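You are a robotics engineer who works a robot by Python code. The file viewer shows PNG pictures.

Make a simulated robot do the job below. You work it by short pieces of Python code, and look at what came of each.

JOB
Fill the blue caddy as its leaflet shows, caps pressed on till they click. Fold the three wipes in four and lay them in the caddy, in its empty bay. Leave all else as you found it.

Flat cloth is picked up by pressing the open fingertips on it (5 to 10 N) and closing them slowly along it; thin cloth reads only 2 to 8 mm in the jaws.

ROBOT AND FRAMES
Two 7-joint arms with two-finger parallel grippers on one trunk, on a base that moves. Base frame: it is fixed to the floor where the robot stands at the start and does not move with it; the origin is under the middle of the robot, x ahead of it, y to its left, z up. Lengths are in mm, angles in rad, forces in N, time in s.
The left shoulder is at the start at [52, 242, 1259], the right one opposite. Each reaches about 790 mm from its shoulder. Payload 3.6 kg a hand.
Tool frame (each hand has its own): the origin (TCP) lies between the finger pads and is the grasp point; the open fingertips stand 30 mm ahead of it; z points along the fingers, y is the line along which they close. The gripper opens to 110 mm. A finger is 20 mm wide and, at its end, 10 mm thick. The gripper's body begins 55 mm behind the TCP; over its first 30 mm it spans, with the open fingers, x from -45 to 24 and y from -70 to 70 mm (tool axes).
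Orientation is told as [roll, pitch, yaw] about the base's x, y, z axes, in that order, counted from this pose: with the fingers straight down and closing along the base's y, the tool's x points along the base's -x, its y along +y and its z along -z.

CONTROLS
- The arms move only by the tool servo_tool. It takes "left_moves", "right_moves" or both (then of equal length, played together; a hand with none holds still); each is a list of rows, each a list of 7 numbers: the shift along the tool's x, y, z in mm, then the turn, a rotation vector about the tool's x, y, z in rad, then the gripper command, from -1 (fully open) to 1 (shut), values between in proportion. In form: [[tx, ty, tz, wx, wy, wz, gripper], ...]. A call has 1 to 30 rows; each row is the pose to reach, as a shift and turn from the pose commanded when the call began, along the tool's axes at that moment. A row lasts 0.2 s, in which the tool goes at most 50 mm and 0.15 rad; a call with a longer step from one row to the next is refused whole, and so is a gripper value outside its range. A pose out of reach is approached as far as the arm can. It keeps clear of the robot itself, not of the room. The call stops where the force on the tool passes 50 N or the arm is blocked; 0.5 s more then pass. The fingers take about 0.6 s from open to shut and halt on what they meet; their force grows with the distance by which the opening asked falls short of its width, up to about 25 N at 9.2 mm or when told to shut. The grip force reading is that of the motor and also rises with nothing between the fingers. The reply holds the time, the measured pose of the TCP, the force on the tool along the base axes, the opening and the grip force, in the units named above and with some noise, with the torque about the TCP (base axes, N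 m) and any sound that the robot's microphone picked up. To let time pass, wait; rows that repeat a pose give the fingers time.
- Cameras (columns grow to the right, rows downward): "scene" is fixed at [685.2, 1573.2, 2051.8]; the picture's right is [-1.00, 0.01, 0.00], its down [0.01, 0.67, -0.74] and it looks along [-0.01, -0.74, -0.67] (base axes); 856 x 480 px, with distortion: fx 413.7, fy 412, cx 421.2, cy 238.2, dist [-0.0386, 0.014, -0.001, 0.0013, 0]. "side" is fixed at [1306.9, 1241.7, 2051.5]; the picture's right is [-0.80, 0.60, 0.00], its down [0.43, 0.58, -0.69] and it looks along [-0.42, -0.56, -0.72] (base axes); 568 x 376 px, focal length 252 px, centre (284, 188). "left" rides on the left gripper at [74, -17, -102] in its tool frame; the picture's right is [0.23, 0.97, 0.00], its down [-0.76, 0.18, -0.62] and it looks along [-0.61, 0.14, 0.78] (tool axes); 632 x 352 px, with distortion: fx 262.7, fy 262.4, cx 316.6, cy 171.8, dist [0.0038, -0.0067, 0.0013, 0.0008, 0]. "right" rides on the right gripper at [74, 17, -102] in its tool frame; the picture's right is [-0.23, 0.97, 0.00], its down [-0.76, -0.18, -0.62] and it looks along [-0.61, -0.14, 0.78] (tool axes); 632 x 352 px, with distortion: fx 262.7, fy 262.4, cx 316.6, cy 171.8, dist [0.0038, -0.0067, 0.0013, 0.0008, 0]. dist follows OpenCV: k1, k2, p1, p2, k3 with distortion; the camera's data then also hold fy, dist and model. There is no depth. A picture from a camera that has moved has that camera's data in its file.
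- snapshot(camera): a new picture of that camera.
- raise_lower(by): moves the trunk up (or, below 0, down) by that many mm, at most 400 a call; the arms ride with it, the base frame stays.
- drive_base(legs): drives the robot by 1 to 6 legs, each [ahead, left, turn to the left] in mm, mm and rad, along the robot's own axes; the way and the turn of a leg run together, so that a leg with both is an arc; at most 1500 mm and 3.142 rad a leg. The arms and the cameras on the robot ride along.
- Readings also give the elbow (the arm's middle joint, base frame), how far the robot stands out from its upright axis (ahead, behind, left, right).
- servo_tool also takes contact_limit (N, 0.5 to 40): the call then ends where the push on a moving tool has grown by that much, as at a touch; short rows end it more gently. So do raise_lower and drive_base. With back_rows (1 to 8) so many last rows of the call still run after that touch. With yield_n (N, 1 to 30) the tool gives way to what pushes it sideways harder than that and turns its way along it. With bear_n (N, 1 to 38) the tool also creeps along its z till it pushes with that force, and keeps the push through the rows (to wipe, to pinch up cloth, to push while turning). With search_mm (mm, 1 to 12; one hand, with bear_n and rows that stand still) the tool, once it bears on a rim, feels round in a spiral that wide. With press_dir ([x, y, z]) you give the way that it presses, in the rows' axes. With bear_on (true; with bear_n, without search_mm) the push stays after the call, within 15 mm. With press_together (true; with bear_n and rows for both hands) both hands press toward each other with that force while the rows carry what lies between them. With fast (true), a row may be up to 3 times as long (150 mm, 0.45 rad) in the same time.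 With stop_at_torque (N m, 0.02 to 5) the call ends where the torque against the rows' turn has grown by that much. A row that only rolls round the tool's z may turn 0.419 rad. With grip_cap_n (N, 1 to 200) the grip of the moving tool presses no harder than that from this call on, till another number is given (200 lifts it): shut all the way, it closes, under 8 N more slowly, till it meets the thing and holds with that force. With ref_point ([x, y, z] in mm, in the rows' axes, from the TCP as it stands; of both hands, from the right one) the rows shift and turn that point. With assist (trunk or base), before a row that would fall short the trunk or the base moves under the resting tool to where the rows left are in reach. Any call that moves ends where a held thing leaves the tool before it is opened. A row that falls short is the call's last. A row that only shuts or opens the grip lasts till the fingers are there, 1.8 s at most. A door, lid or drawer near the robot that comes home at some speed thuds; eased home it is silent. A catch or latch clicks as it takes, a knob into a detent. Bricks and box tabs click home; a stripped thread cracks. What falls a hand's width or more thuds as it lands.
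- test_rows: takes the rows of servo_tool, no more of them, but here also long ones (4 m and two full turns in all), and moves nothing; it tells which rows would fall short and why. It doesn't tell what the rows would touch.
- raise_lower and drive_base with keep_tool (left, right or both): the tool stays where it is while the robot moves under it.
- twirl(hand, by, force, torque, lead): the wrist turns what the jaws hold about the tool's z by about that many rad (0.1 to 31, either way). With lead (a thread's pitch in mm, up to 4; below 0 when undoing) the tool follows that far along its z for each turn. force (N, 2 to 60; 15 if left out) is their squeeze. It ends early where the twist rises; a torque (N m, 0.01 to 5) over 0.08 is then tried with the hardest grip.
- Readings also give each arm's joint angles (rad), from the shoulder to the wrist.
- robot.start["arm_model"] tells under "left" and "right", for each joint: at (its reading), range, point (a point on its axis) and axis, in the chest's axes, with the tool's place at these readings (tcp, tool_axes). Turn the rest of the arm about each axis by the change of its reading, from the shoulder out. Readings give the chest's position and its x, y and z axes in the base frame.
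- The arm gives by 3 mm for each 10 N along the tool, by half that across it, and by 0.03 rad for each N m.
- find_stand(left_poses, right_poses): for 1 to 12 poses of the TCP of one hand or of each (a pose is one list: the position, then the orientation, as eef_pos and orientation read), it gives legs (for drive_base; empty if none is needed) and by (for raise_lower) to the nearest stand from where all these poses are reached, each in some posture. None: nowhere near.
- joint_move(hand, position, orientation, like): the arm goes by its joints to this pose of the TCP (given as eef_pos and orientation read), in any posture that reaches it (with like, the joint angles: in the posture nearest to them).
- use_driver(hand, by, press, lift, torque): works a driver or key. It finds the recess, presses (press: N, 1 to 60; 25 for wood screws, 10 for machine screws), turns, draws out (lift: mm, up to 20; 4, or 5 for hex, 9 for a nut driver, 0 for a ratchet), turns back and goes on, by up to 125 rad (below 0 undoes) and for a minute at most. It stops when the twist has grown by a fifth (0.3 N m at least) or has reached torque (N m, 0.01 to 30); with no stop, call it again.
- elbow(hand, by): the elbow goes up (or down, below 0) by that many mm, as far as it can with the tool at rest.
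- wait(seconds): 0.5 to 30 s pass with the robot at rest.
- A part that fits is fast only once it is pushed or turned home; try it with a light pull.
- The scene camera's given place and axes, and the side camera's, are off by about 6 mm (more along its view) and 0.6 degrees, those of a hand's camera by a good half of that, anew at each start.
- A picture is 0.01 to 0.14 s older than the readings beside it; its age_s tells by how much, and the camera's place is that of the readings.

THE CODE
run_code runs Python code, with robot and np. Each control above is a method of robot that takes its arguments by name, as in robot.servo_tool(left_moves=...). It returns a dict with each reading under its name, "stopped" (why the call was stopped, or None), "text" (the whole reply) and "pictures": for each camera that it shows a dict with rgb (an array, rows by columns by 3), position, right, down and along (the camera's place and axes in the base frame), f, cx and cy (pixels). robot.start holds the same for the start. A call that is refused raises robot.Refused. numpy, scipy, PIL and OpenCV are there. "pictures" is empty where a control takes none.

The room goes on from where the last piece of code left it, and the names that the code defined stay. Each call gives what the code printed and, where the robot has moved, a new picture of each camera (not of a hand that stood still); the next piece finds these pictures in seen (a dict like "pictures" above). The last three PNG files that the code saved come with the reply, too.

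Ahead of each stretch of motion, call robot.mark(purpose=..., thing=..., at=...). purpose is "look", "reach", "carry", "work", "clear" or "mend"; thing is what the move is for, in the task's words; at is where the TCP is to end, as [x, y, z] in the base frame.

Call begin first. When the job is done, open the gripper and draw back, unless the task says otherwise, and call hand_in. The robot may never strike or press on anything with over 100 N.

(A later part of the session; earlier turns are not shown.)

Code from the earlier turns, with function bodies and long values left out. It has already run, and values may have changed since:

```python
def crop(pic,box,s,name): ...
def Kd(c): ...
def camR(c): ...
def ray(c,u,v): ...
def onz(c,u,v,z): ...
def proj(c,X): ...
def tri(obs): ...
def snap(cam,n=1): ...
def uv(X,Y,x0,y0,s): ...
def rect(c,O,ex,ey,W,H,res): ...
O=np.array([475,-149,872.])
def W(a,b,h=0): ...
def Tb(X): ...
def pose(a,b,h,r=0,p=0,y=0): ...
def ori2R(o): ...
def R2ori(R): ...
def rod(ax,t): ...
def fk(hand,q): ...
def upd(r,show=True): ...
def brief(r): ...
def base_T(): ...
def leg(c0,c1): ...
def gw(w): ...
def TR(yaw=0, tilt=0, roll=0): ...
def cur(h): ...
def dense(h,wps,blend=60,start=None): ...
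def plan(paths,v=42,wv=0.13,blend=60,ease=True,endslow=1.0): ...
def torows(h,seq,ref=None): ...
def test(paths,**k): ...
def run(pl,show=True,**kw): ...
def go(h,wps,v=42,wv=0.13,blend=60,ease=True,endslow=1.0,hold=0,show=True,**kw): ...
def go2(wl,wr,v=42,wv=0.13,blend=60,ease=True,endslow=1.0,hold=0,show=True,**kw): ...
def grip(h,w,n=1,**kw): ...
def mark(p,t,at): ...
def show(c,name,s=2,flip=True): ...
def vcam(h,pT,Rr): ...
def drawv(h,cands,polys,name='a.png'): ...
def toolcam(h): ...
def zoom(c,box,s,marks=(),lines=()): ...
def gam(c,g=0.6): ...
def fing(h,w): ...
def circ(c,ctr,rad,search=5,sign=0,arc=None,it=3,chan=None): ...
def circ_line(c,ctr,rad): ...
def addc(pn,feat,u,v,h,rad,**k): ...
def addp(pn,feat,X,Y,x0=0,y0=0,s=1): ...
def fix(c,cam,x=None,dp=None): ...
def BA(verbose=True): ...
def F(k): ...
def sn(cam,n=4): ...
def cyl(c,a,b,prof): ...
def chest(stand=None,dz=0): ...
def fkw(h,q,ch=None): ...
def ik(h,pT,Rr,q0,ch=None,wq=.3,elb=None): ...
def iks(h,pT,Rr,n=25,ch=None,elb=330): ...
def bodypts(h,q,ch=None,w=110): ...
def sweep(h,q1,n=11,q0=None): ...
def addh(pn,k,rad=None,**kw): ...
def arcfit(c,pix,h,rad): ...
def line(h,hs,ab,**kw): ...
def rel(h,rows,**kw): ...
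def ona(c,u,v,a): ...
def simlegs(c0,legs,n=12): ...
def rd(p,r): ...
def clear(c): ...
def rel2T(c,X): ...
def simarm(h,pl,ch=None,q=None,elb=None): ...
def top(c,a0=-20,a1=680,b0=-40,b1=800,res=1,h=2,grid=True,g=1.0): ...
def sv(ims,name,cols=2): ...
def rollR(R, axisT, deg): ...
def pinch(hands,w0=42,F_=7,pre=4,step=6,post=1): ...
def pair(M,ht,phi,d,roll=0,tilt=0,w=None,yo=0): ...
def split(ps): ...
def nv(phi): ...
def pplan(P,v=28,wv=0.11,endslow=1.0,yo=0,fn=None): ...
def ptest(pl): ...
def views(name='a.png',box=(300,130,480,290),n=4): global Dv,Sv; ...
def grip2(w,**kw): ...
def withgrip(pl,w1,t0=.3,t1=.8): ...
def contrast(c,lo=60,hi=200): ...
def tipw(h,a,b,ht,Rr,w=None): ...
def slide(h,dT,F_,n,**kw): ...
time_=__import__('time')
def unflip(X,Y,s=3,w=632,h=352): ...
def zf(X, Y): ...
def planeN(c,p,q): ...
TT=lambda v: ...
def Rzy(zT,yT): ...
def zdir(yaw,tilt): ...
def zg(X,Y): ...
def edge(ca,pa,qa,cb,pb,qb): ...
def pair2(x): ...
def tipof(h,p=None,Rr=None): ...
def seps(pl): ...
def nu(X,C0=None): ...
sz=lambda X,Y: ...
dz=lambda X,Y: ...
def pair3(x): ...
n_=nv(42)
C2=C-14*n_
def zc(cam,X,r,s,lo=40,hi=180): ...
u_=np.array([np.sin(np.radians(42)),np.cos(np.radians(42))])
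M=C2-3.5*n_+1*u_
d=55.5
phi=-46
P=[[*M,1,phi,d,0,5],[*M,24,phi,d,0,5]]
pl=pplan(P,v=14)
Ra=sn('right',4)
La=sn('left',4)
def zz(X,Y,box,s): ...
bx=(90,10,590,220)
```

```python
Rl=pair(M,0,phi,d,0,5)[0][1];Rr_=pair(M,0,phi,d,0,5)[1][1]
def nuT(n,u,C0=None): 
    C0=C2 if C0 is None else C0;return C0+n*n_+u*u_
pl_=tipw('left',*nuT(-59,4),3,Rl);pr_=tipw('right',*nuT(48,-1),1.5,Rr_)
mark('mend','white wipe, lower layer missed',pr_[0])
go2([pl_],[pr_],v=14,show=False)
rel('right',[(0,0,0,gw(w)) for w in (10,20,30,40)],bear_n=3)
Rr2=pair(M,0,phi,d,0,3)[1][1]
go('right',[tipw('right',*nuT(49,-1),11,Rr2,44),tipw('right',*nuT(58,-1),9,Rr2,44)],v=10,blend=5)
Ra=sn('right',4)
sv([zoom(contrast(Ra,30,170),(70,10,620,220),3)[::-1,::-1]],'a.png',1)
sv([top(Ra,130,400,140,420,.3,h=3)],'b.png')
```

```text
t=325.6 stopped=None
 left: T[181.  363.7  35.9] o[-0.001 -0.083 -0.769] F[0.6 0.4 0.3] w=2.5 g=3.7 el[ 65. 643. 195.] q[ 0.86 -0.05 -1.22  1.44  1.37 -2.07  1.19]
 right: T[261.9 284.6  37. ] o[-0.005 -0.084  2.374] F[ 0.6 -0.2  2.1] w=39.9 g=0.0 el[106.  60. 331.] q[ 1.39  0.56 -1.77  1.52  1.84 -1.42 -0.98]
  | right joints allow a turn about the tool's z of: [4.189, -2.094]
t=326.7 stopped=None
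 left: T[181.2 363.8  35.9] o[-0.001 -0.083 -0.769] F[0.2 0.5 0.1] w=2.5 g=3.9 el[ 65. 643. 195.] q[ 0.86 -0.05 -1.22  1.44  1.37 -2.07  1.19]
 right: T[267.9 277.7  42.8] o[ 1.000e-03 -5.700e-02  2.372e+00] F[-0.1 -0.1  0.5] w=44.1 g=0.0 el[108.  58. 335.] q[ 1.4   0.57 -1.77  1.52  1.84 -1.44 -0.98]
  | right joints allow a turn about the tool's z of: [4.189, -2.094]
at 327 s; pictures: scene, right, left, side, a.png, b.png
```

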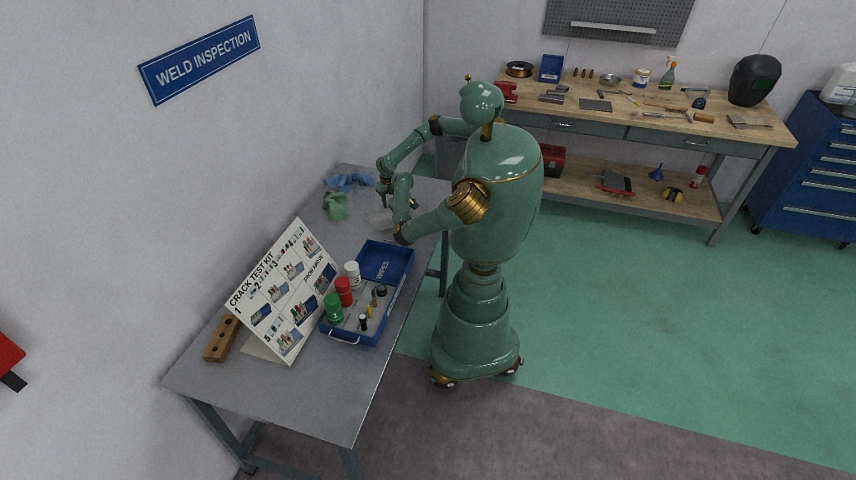

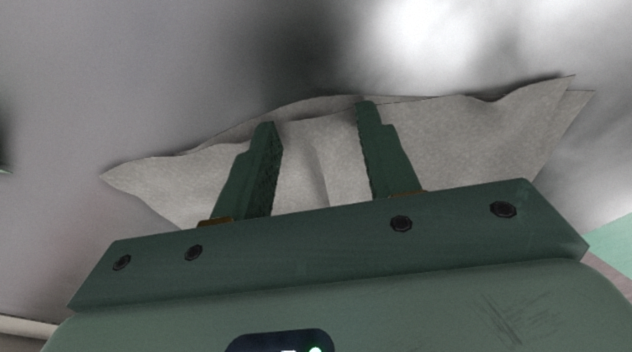

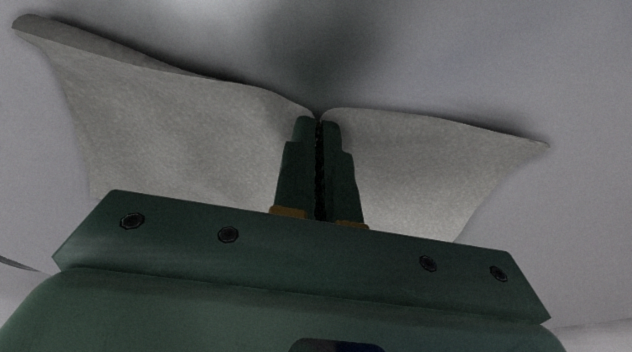

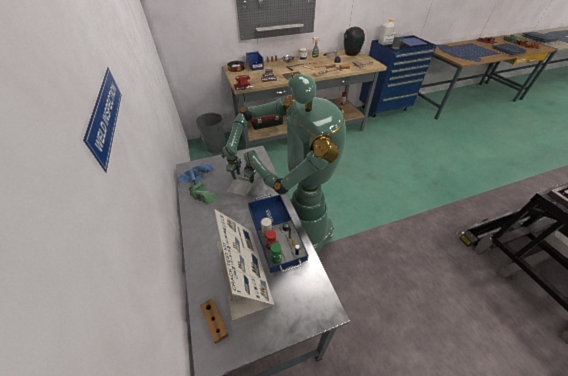

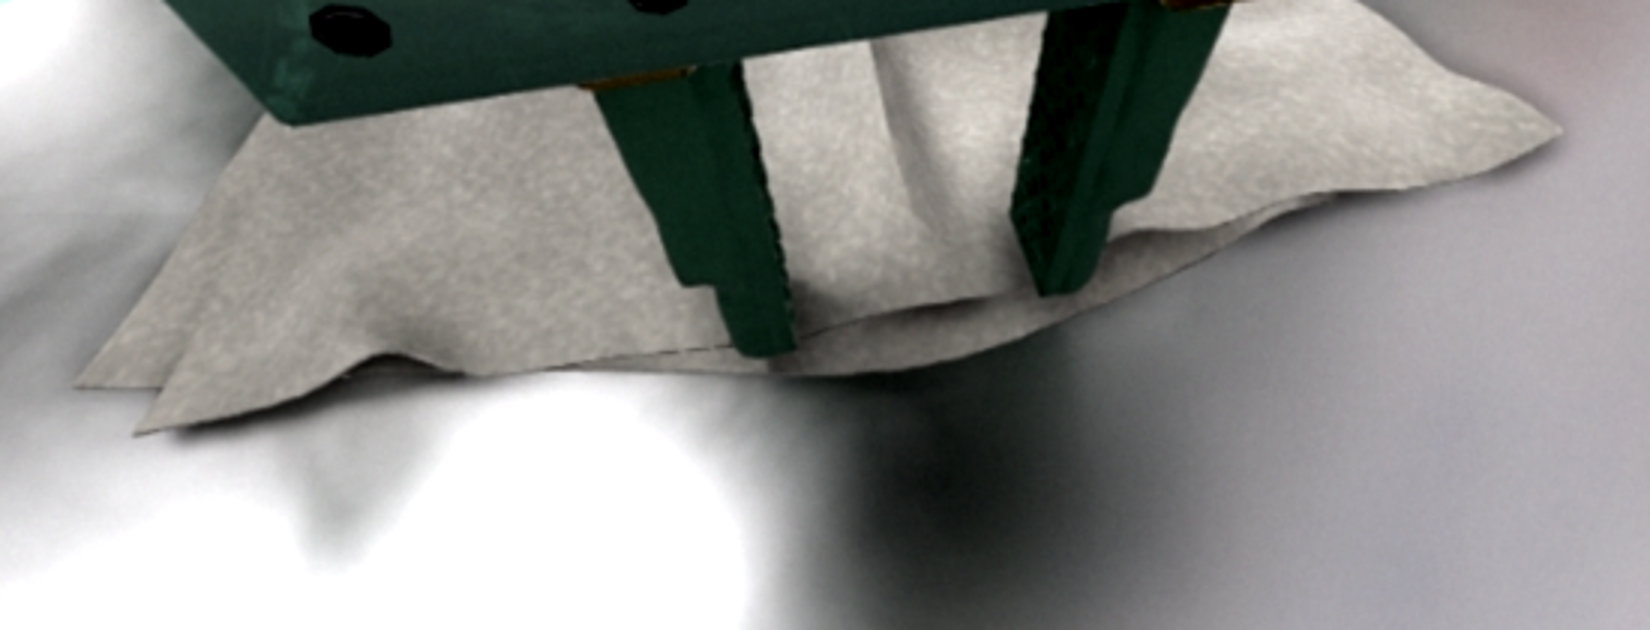

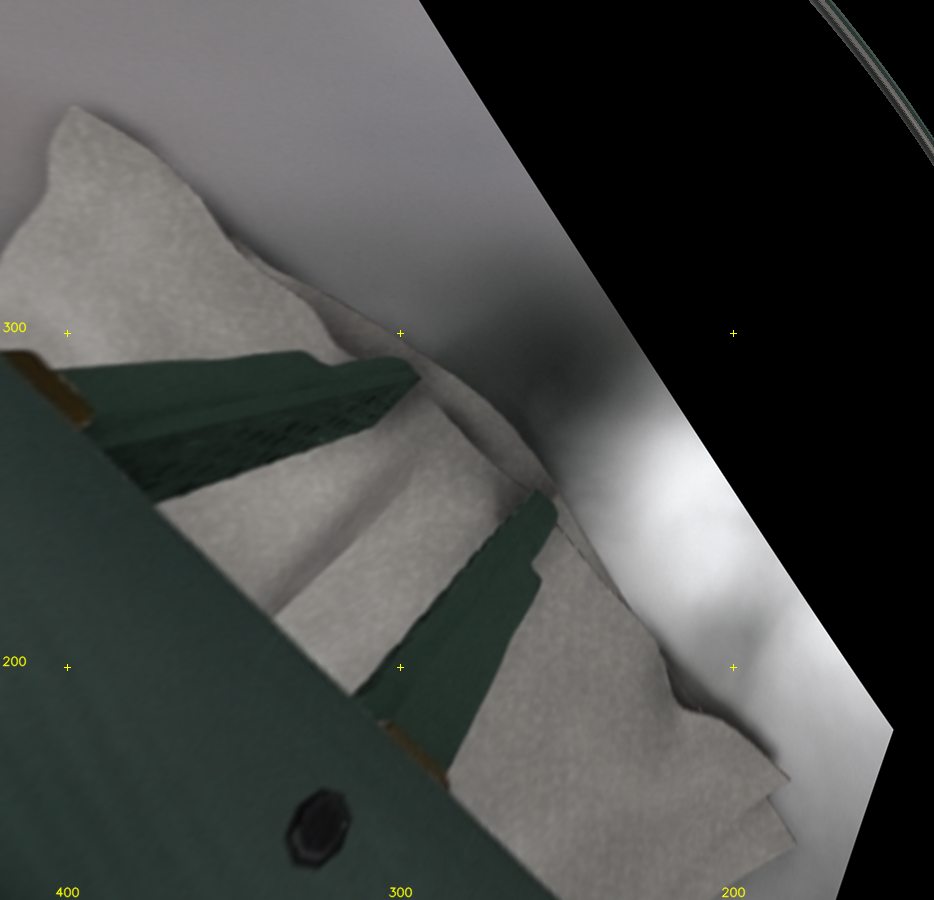

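```python
mark('mend','white wipe, both layers',nuT(58,-1).tolist()+[35])
go('right',[tipw('right',*nuT(58.5,-1),3,Rr2,44)],v=10,show=False)
pinch(['right'],w0=44,F_=9,pre=3,step=7,post=1)
Ra=sn('right',4)
sv([zoom(contrast(Ra,30,170),(70,10,620,220),3)[::-1,::-1],zoom(contrast(Ra,30,170),(220,60,420,150),8)[::-1,::-1]],'a.png',1)
```

```text
t=335.4 stopped=None
 left: T[180.8 363.6  36.1] o[-0.001 -0.083 -0.769] F[0.4 0.2 0.2] w=2.5 g=4.3 el[ 65. 643. 195.] q[ 0.86 -0.05 -1.22  1.44  1.37 -2.07  1.19]
 right: T[269.2 279.9  36.4] o[-0.007 -0.052  2.376] F[ 0.6 -0.3  7.6] w=2.5 g=9.4 el[107.  61. 330.] q[ 1.39  0.56 -1.77  1.51  1.81 -1.43 -0.98]
  | right joints allow a turn about the tool's z of: [4.189, -1.92]
at 335 s; pictures: scene, right, side, a.png
```

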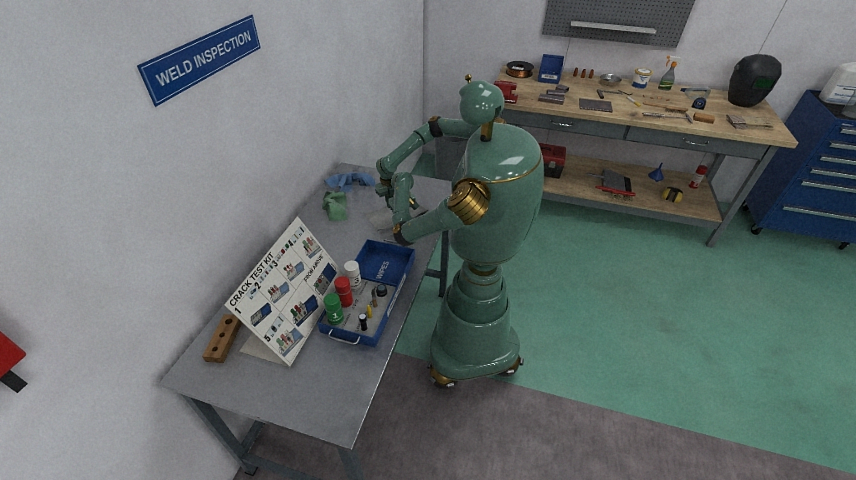

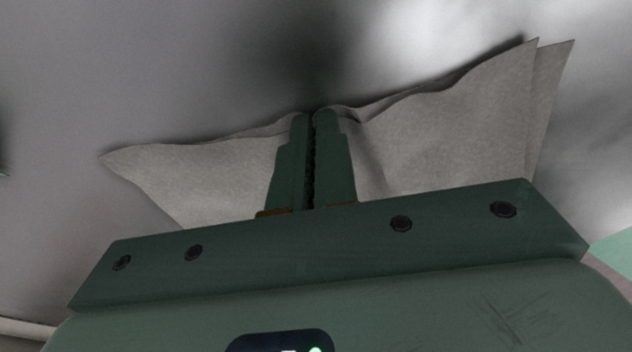

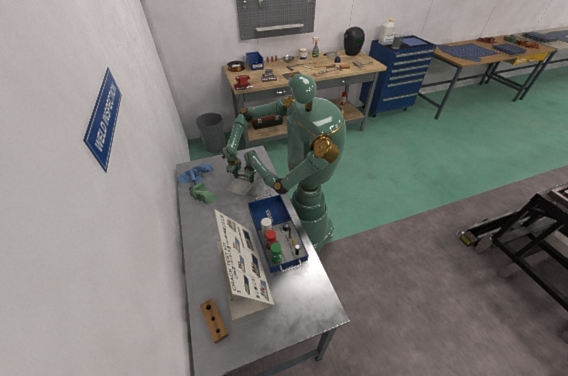

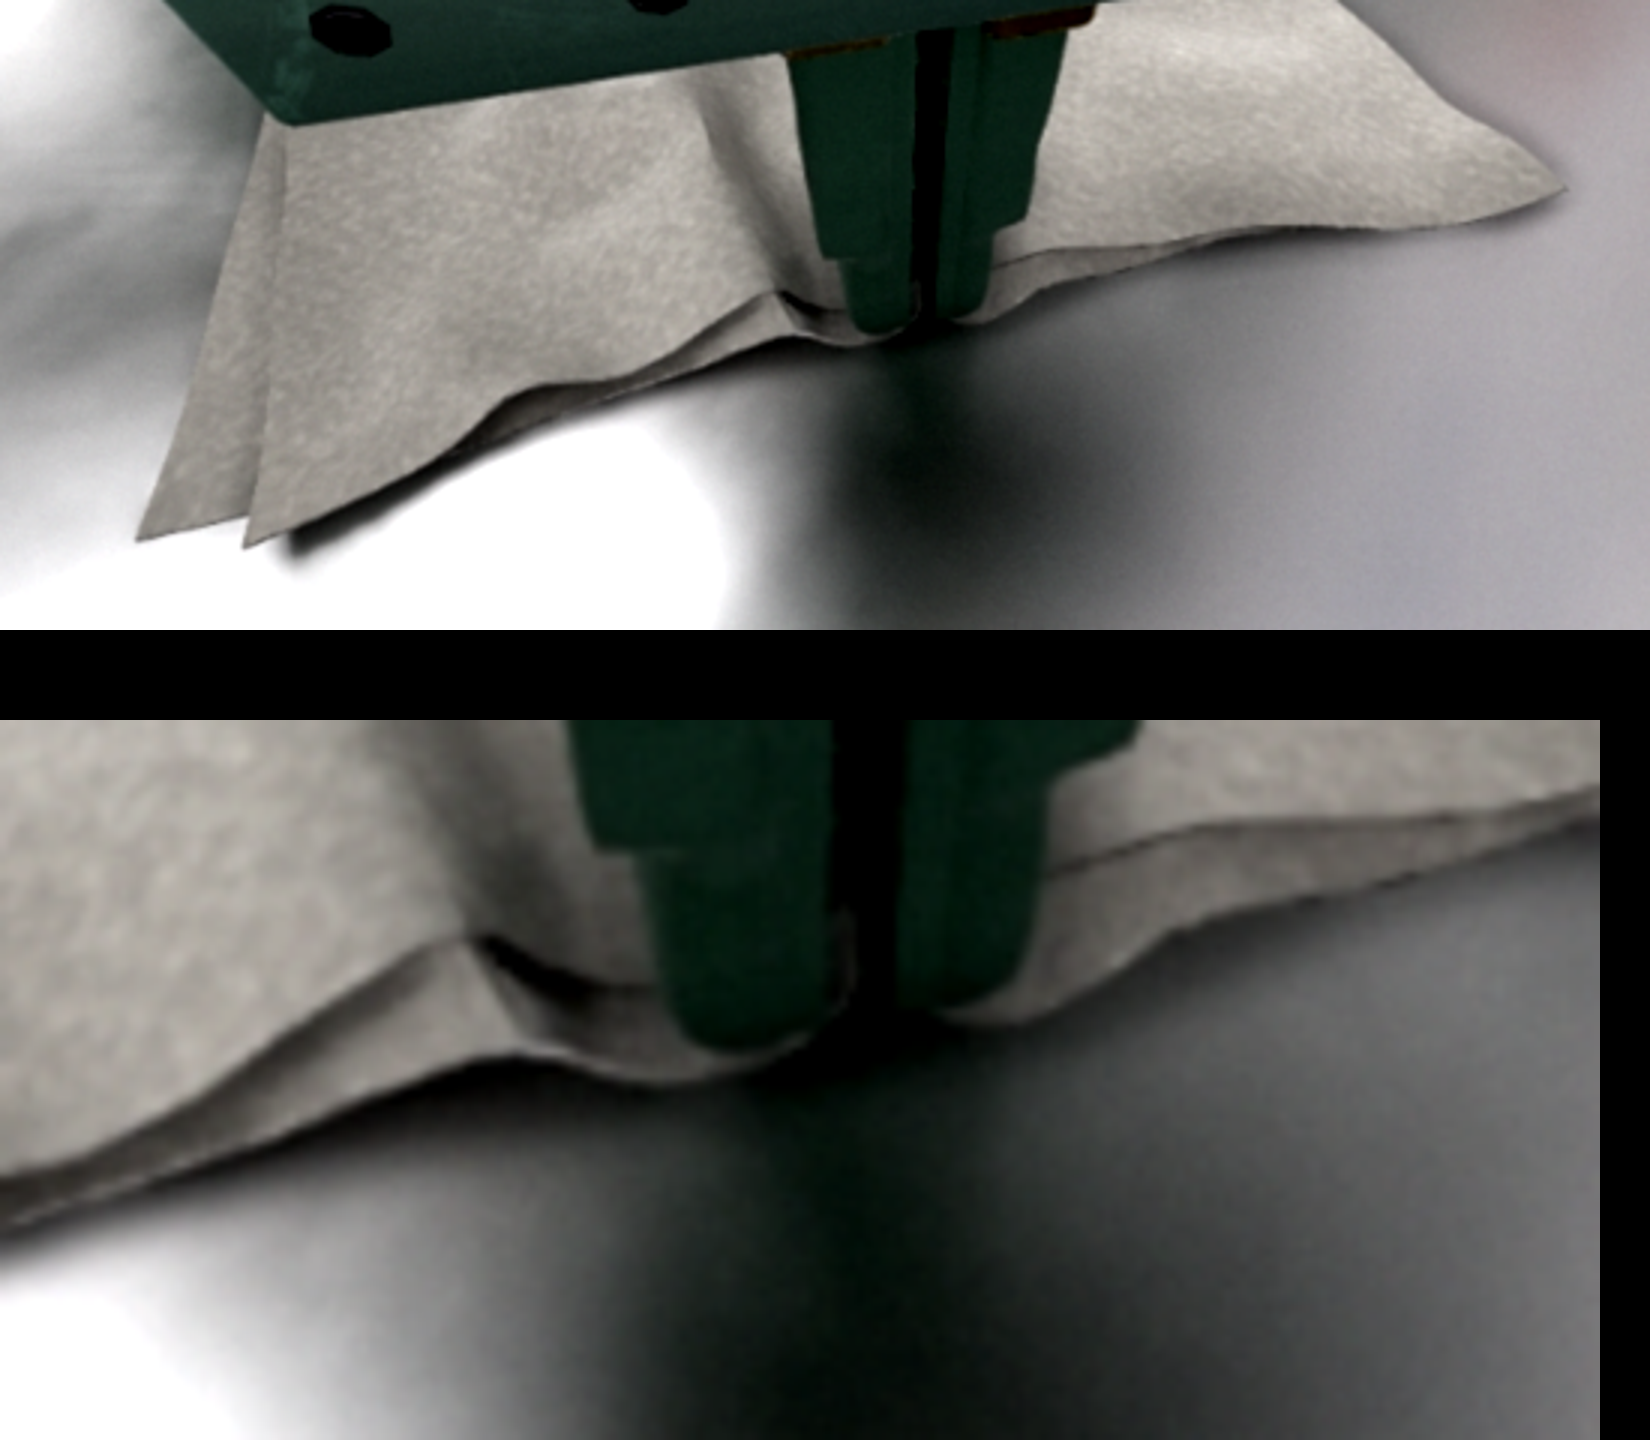

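```python
lt,rt=tipof('left'),tipof('right');M=(lt+rt)[:2]/2;d=np.linalg.norm((lt-rt)[:2])/2;print(M,d)
def pair4(x): return pair2([*x[:6],x[6]+1,x[6]-1])
P=[[*M,2,-46,d,0,4],[*M,100,-46,d+.5,0,4],[225,345,175,-42,d+1,0,4],[225,400,208,-32,d+1,0,4]]
pl=pplan(P,v=26,fn=pair4)
if ptest(pl):
    mark('carry','white wipe',Tb(pl['left'][-1][0]))
    run(pl);time_.sleep(.6)
    La=sn('left',4);Ra=sn('right',4);views('a.png',(310,130,470,270))
    sv([zoom(gam(La,.7),(170,0,470,220),4)[::-1,::-1],zoom(gam(Ra,.7),(170,0,470,220),4)[::-1,::-1]],'b.png',1)
```

```text
[225.41767066 321.46196951] 58.86844475512835
12 rows: every row is in reach
t=338.3 stopped=None
 left: T[191.5 453.4 241. ] o[ 0.003 -0.086 -1.011] F[ 1.  -0.1 -0.2] w=2.5 g=4.1 el[141. 734. 326.] q[ 1.34  0.24 -1.16  1.86  2.23 -2.42  1.42]
 right: T[257.8 348.3 237.9] o[ 0.008 -0.048  2.13 ] F[0.1 0.4 0.5] w=2.5 g=9.6 el[128.  88. 457.] q[ 1.84  0.47 -1.75  1.67  2.29 -1.72 -0.43]
  | left joints allow a turn about the tool's z of: [4.712, -2.793]
  | right joints allow a turn about the tool's z of: [4.014, -3.142]
at 339 s; pictures: scene, right, left, side, a.png, b.png
```

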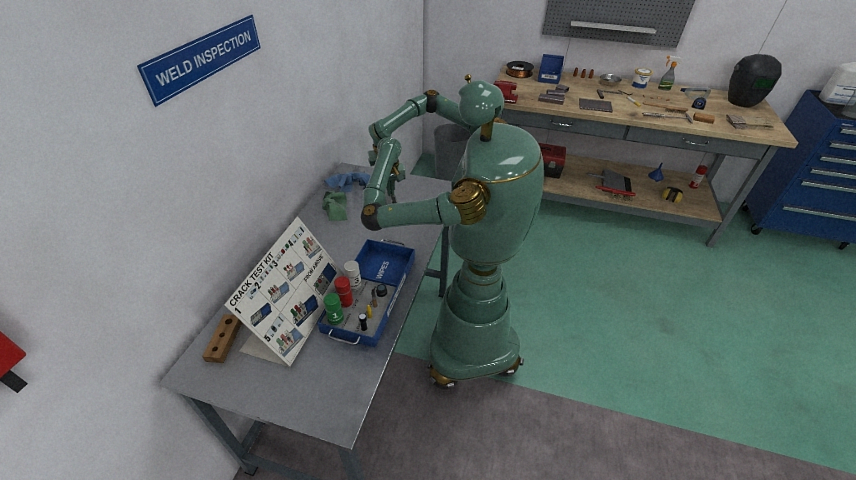

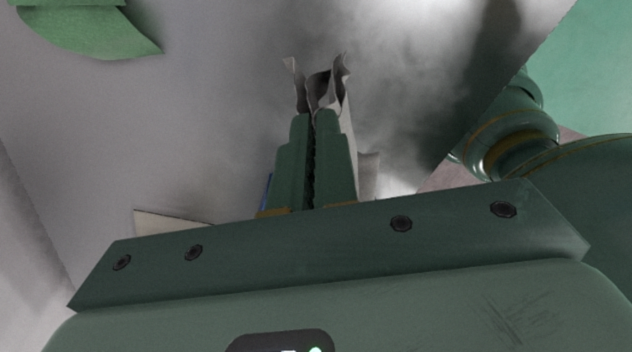

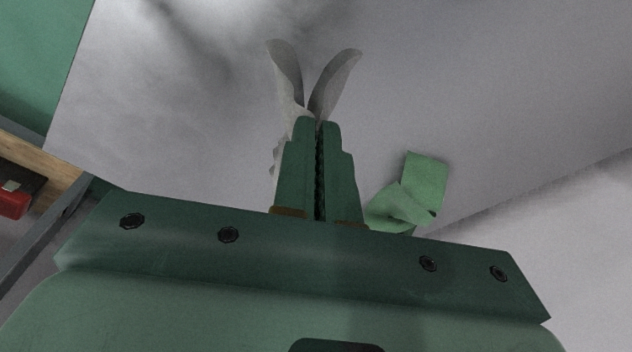

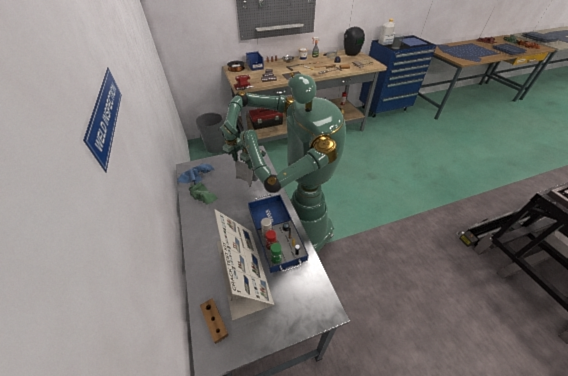

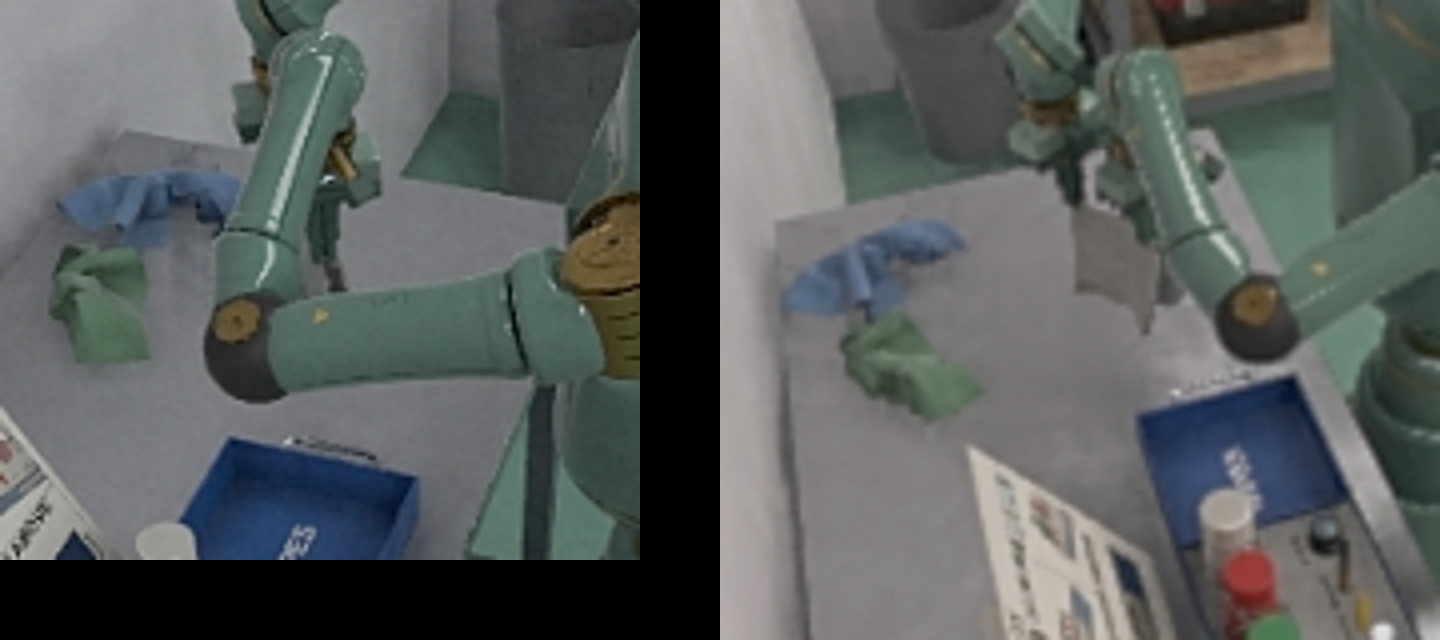

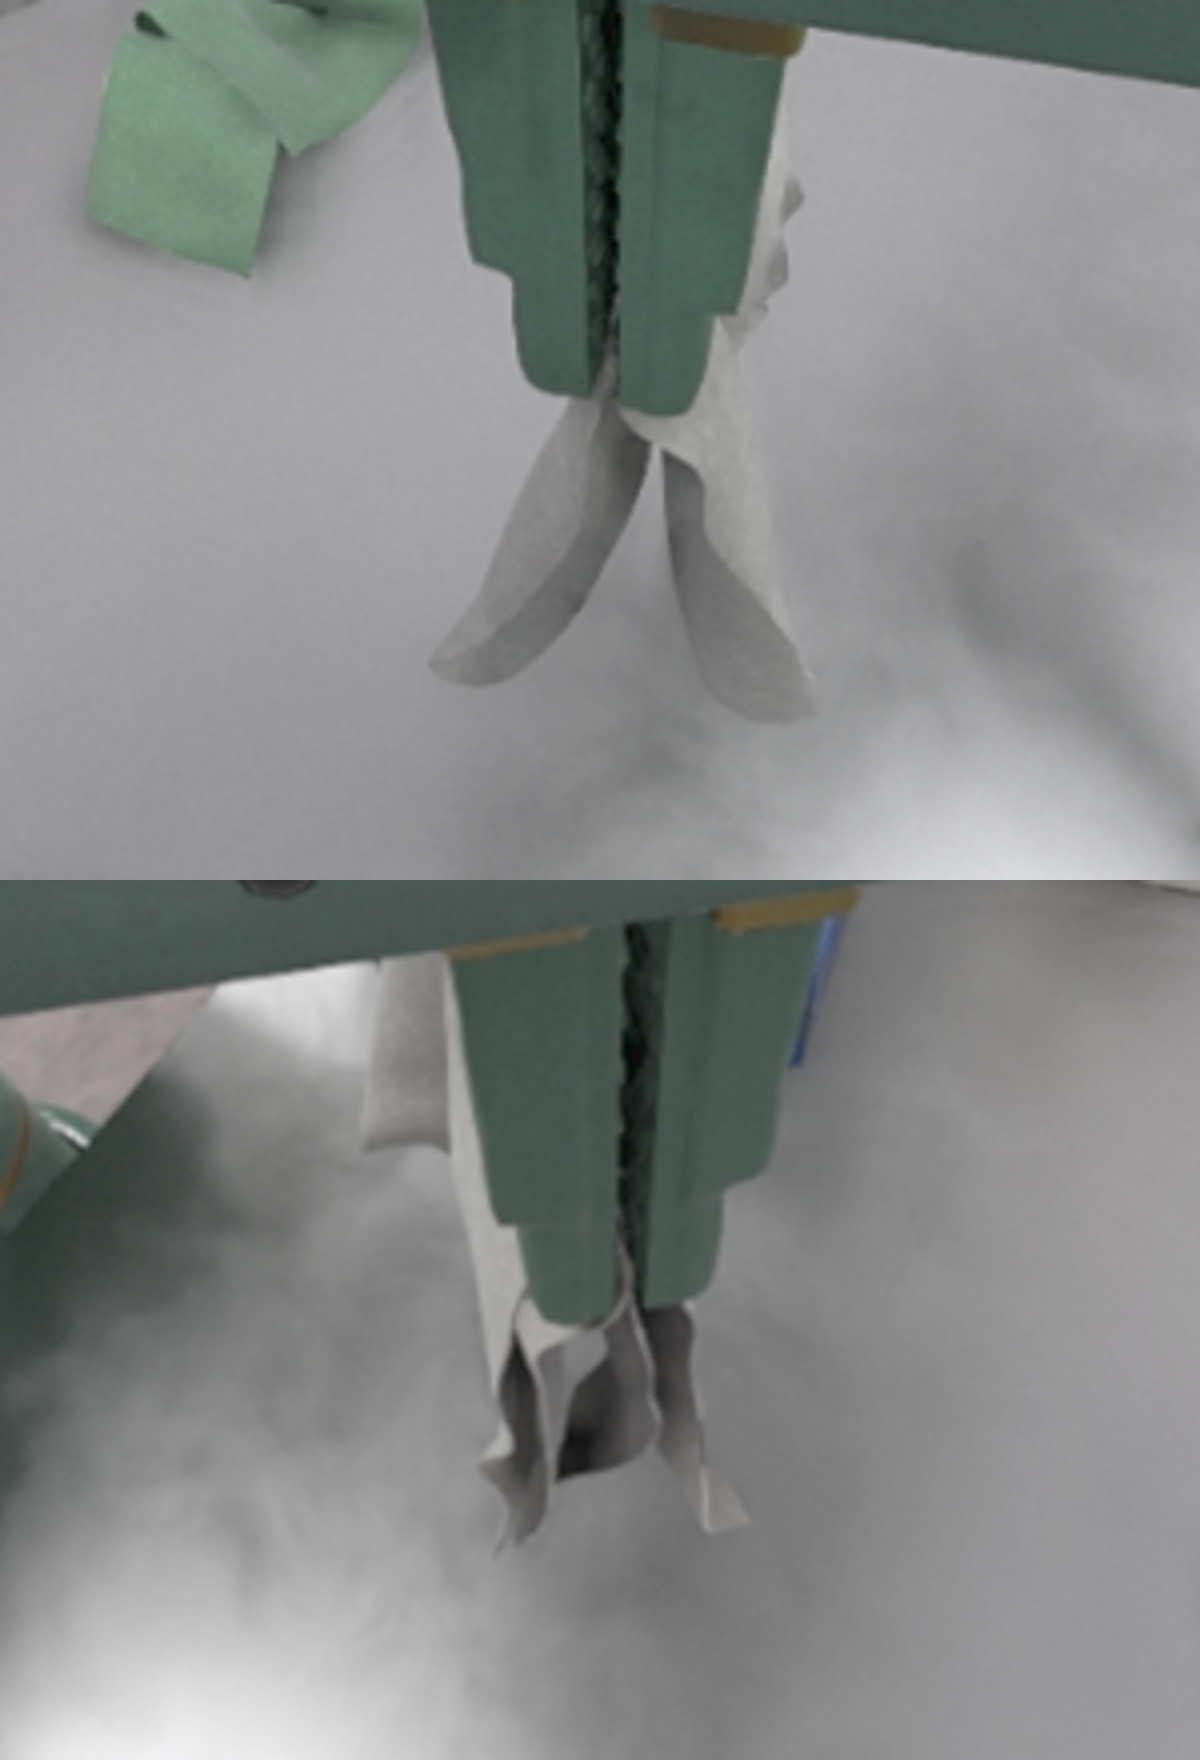

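```python
d=d+1
P=[[225,400,208,-32,d,0,4],[200,600,212,-5,d,0,4],[195,665,205,0,d,0,4],[202,665,172,0,d,0,4],[236,664,152,0,d,0,4]]
pl=pplan(P,v=34,fn=pair4,endslow=1.5)
P2=[P[-1],[215,663,122,0,d,3,4],[175,663,88,0,d,6,4],[130,663,48,0,d,9,4],[96,663,16,0,d,10,4]]
if ptest(pl):
    mark('carry','white wipe, to the bay',(96,663+d,50))
    run(pl)
    La=sn('left',2);Ra=sn('right',4);views('a.png',(330,170,470,310))
    sv([zoom(gam(La,.7),(120,0,520,220),4)[::-1,::-1],zoom(gam(Ra,.7),(120,0,520,220),4)[::-1,::-1]],'b.png',1)
```

```text
13 rows: every row is in reach
t=341.6 stopped=None
 left: T[235.6 726.7 183.5] o[-0.004 -0.089 -1.566] F[0.2 0.1 0. ] w=2.5 g=4.3 el[ 19. 913. 284.] q[ 0.93  0.87 -0.72  1.89  2.16 -2.37  0.11]
 right: T[236.5 603.  186.9] o[ 0.    -0.052  1.571] F[0.4 0.  0.5] w=2.5 g=9.2 el[126. 330. 431.] q[ 1.76 -0.33 -1.86  0.99  2.31 -1.56  0.16]
  | left joints allow a turn about the tool's z of: [3.316, -3.142]
  | right joints allow a turn about the tool's z of: [2.967, -3.316]
at 342 s; pictures: scene, right, left, side, a.png, b.png
```

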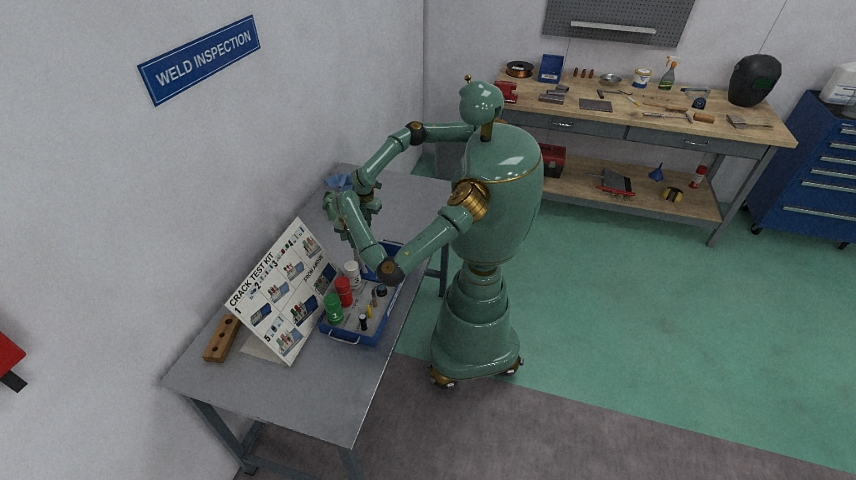

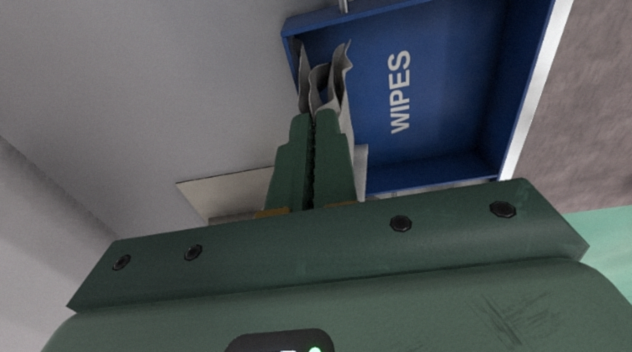

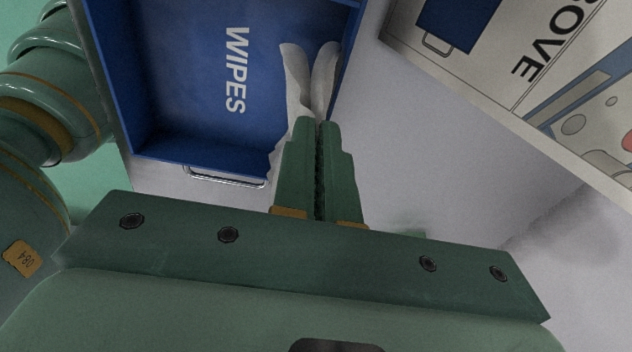

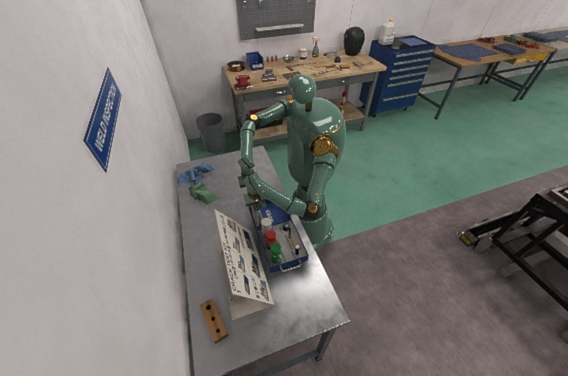

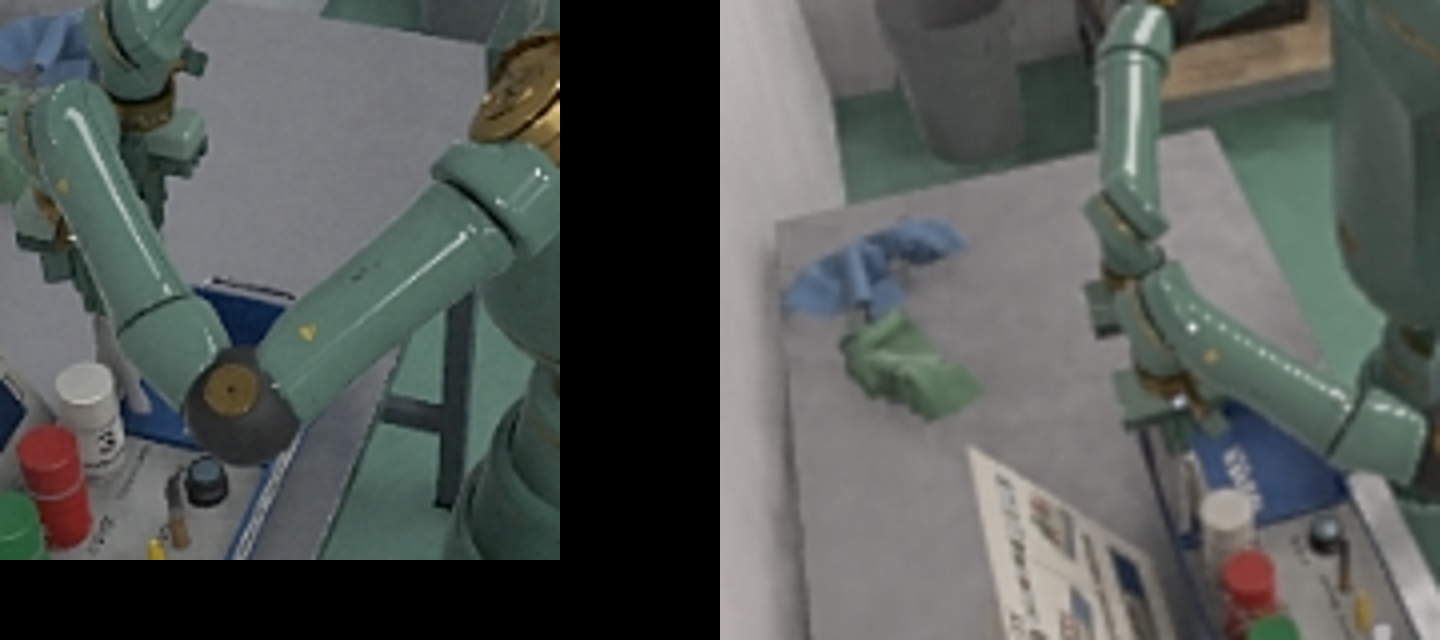

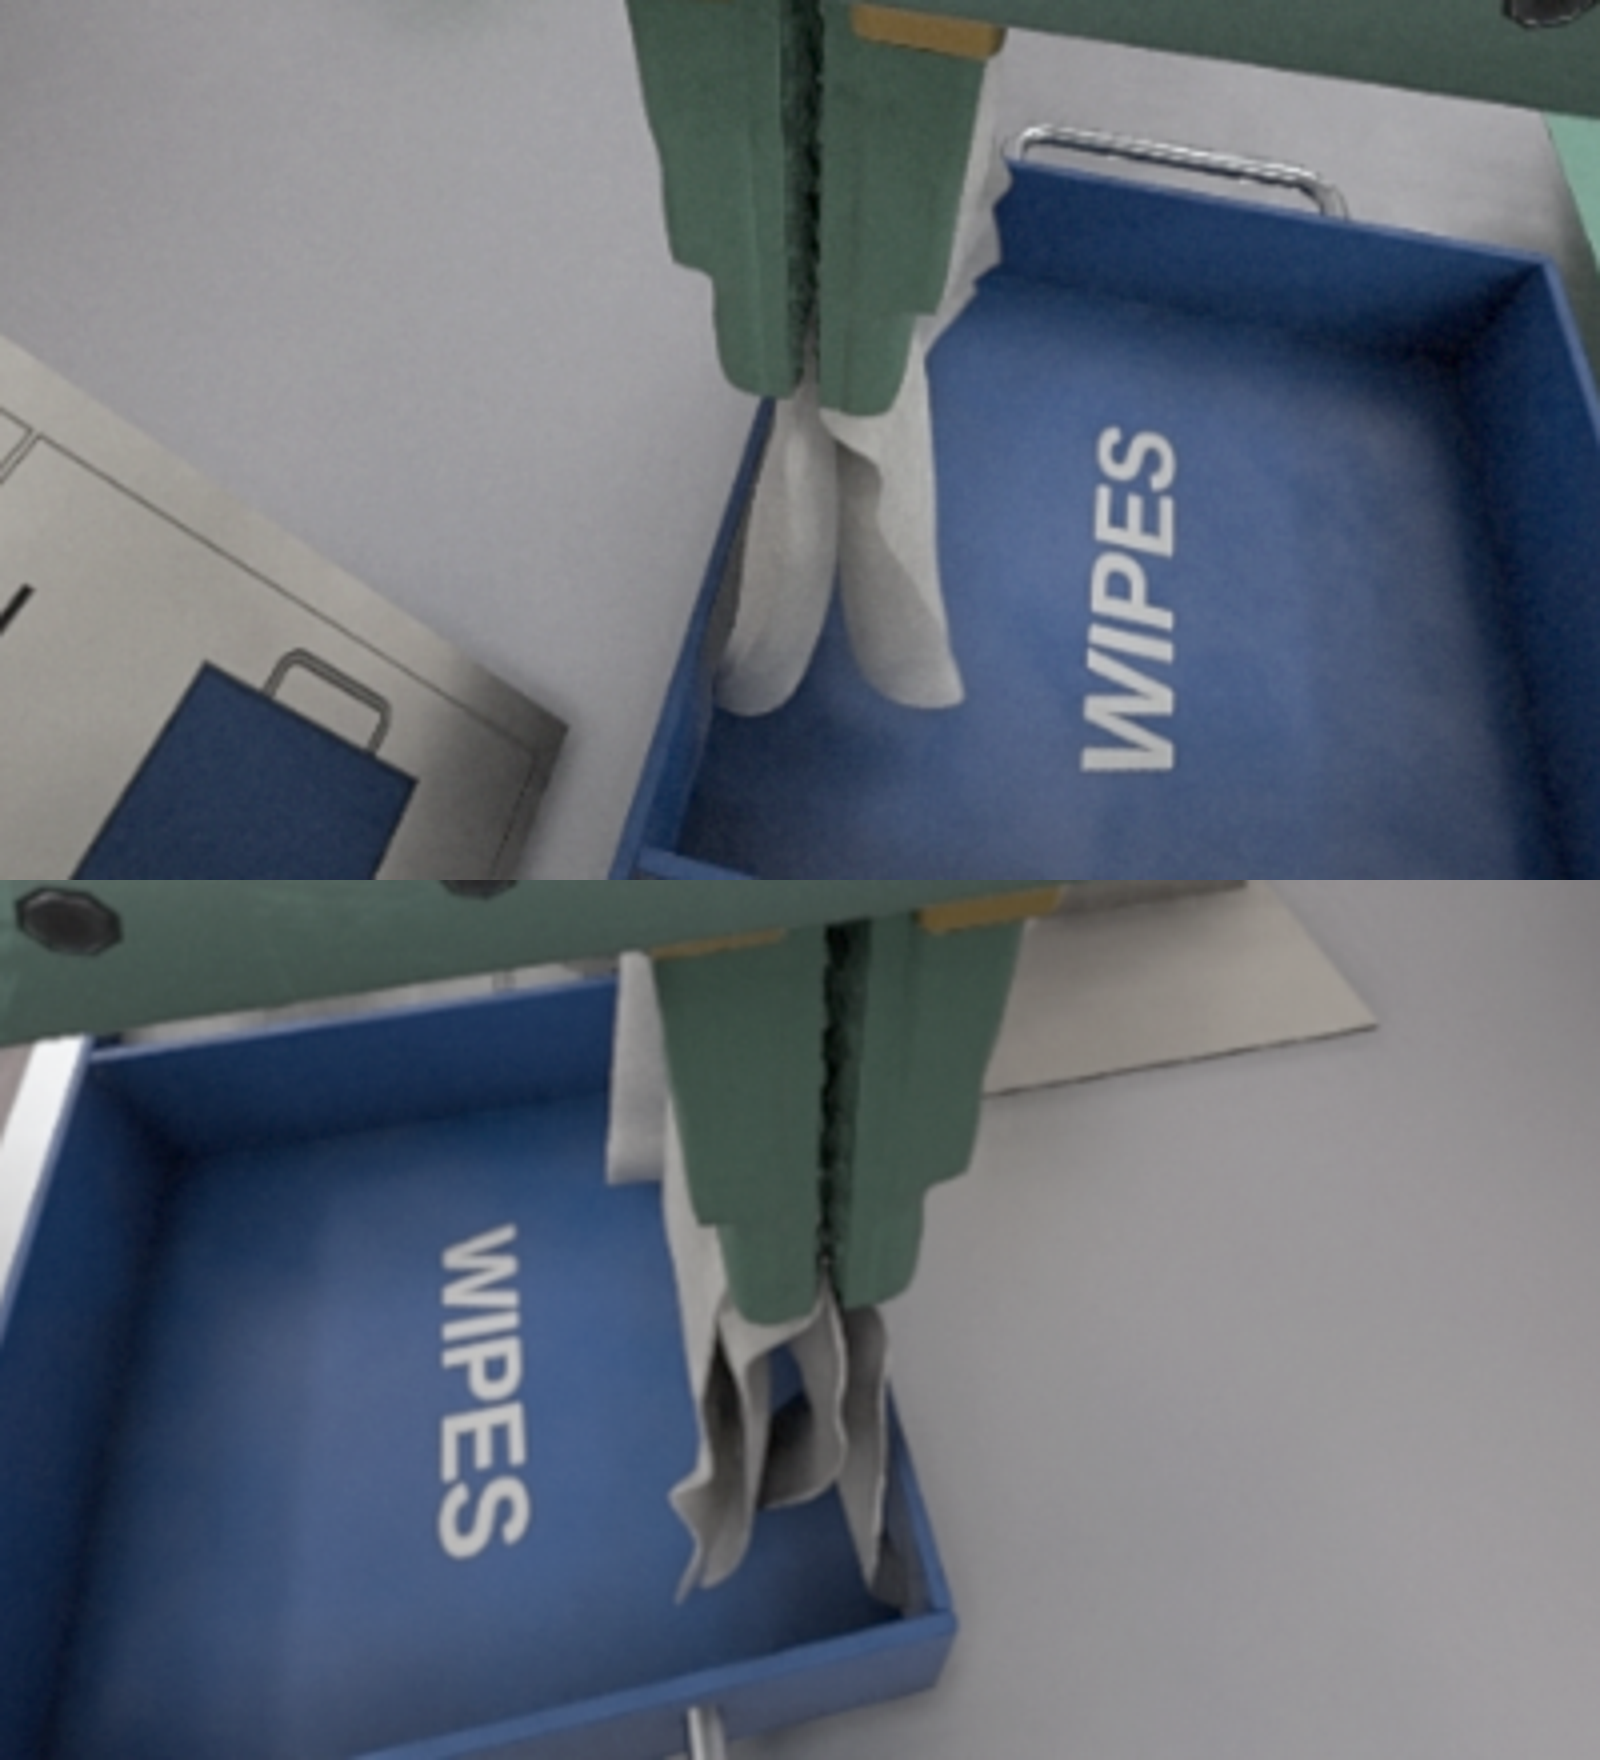

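```python
P=[[236,664,152,0,d,0,4],[150,659,156,0,d,-4,4],[78,656,152,0,d,-8,4]]
P2=[P[-1],[86,656,126,0,d,-5,4],[128,656,91,-1,d,5,4],[178,656,49,-2,d,16,4],[216,656,18,-3,d,22,4]]
pl1=pplan(P,v=26,fn=pair4,endslow=1.2);pl2=pplan(P2,v=22,fn=pair4)
pl={h:pl1[h]+pl2[h] for h in pl1};ptest(pl)
for p,Rr,g in pl2['left'][3:]:
    cam=Tb(p+Rr@[74,-17,-102]);print(Tb(p).round(),cam.round(),'can clr',round(np.hypot(np.hypot(cam[0]-214,cam[1]-813)-26,max(0,cam[2]-152))))
p,Rr,g=pl2['right'][-1];print([Tb(p+Rr@[x,y,-55]).round() for x in (-45,24) for y in (-70,70)])
simarm('left',{'left':pl['left'][::4]+pl['left'][-1:]})
```

```text
19 rows: every row is in reach
[115. 718. 132.] [ 93. 801. 227.] can clr 122
[129. 718. 119.] [100. 800. 212.] can clr 107
[143. 718. 105.] [108. 800. 196.] can clr 92
[157. 718.  91.] [116. 800. 179.] can clr 78
[172. 718.  77.] [125. 799. 163.] can clr 65
[186. 718.  63.] [135. 798. 147.] can clr 55
[196. 718.  54.] [142. 798. 136.] can clr 48
[202. 718.  49.] [146. 798. 131.] can clr 44
[array([249., 638., 130.]), array([120., 632.,  77.]), array([254., 570., 126.]), array([125., 563.,  74.])]
[226. 726. 186.] 0.0 el [ 15. 918. 286.] wr [227. 742. 375.] [ 0.93  0.89 -0.73  1.93  2.18 -2.37  0.13]
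[130. 720. 189.] 0.0 el [-30. 955. 309.] wr [147. 737. 377.] [ 0.85  1.1  -0.75  2.26  2.29 -2.27  0.28]
[ 83. 718. 177.] 0.0 el [-56. 969. 315.] wr [107. 735. 365.] [ 0.74  1.18 -0.73  2.4   2.25 -2.18  0.29]
[129. 718. 119.] 0.0 el [-74. 958. 275.] wr [108. 735. 307.] [ 0.49  1.1  -0.65  2.34  1.71 -1.94  0.05]
[186. 718.  63.] 0.0 el [-82. 936. 235.] wr [122. 732. 242.] [ 0.37  0.98 -0.66  2.18  1.21 -1.65 -0.17]
[202. 718.  49.] 0.0 el [-82. 928. 224.] wr [130. 731. 225.] [ 0.36  0.94 -0.67  2.12  1.11 -1.58 -0.22]
at 342 s; pictures: scene, side
```

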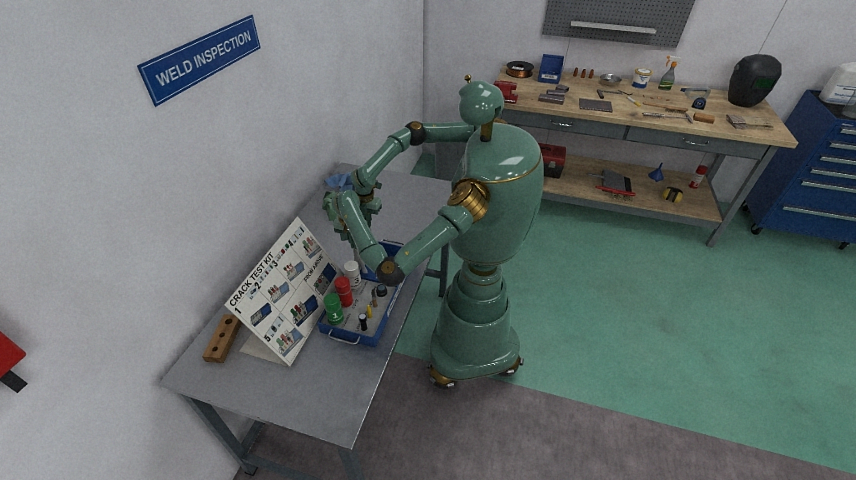

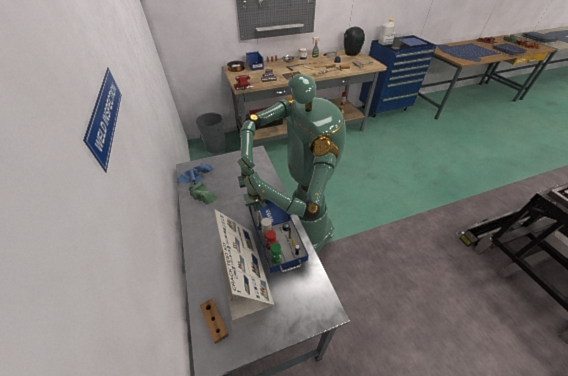

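```python
mark('carry','white wipe, into the bay',Tb(pl['left'][-1][0]))
run(pl)
La=sn('left',3);Ra=sn('right',4)
sv([zoom(gam(La,.7),(80,0,560,220),3)[::-1,::-1],zoom(gam(Ra,.7),(120,0,600,220),3)[::-1,::-1]],'b.png',1)
```

```text
t=346.7 stopped=None
 left: T[202.2 717.2  49.6] o[ 0.386 -0.086 -1.558] F[-0.3  0.7  0.9] w=2.9 g=5.6 el[-94. 912. 201.] q[ 0.26  0.85 -0.52  2.12  1.12 -1.66 -0.28]
 right: T[208.  594.8  51.1] o[-0.384 -0.052  1.64 ] F[ 0.5 -0.4  1. ] w=2.5 g=8.9 el[125. 313. 338.] q[ 1.45 -0.28 -1.98  1.3   1.43 -1.38  0.56]
  | left joints allow a turn about the tool's z of: [2.967, -3.665]
  | right joints allow a turn about the tool's z of: [2.443, -3.491]
at 347 s; pictures: scene, right, left, side, b.png
```

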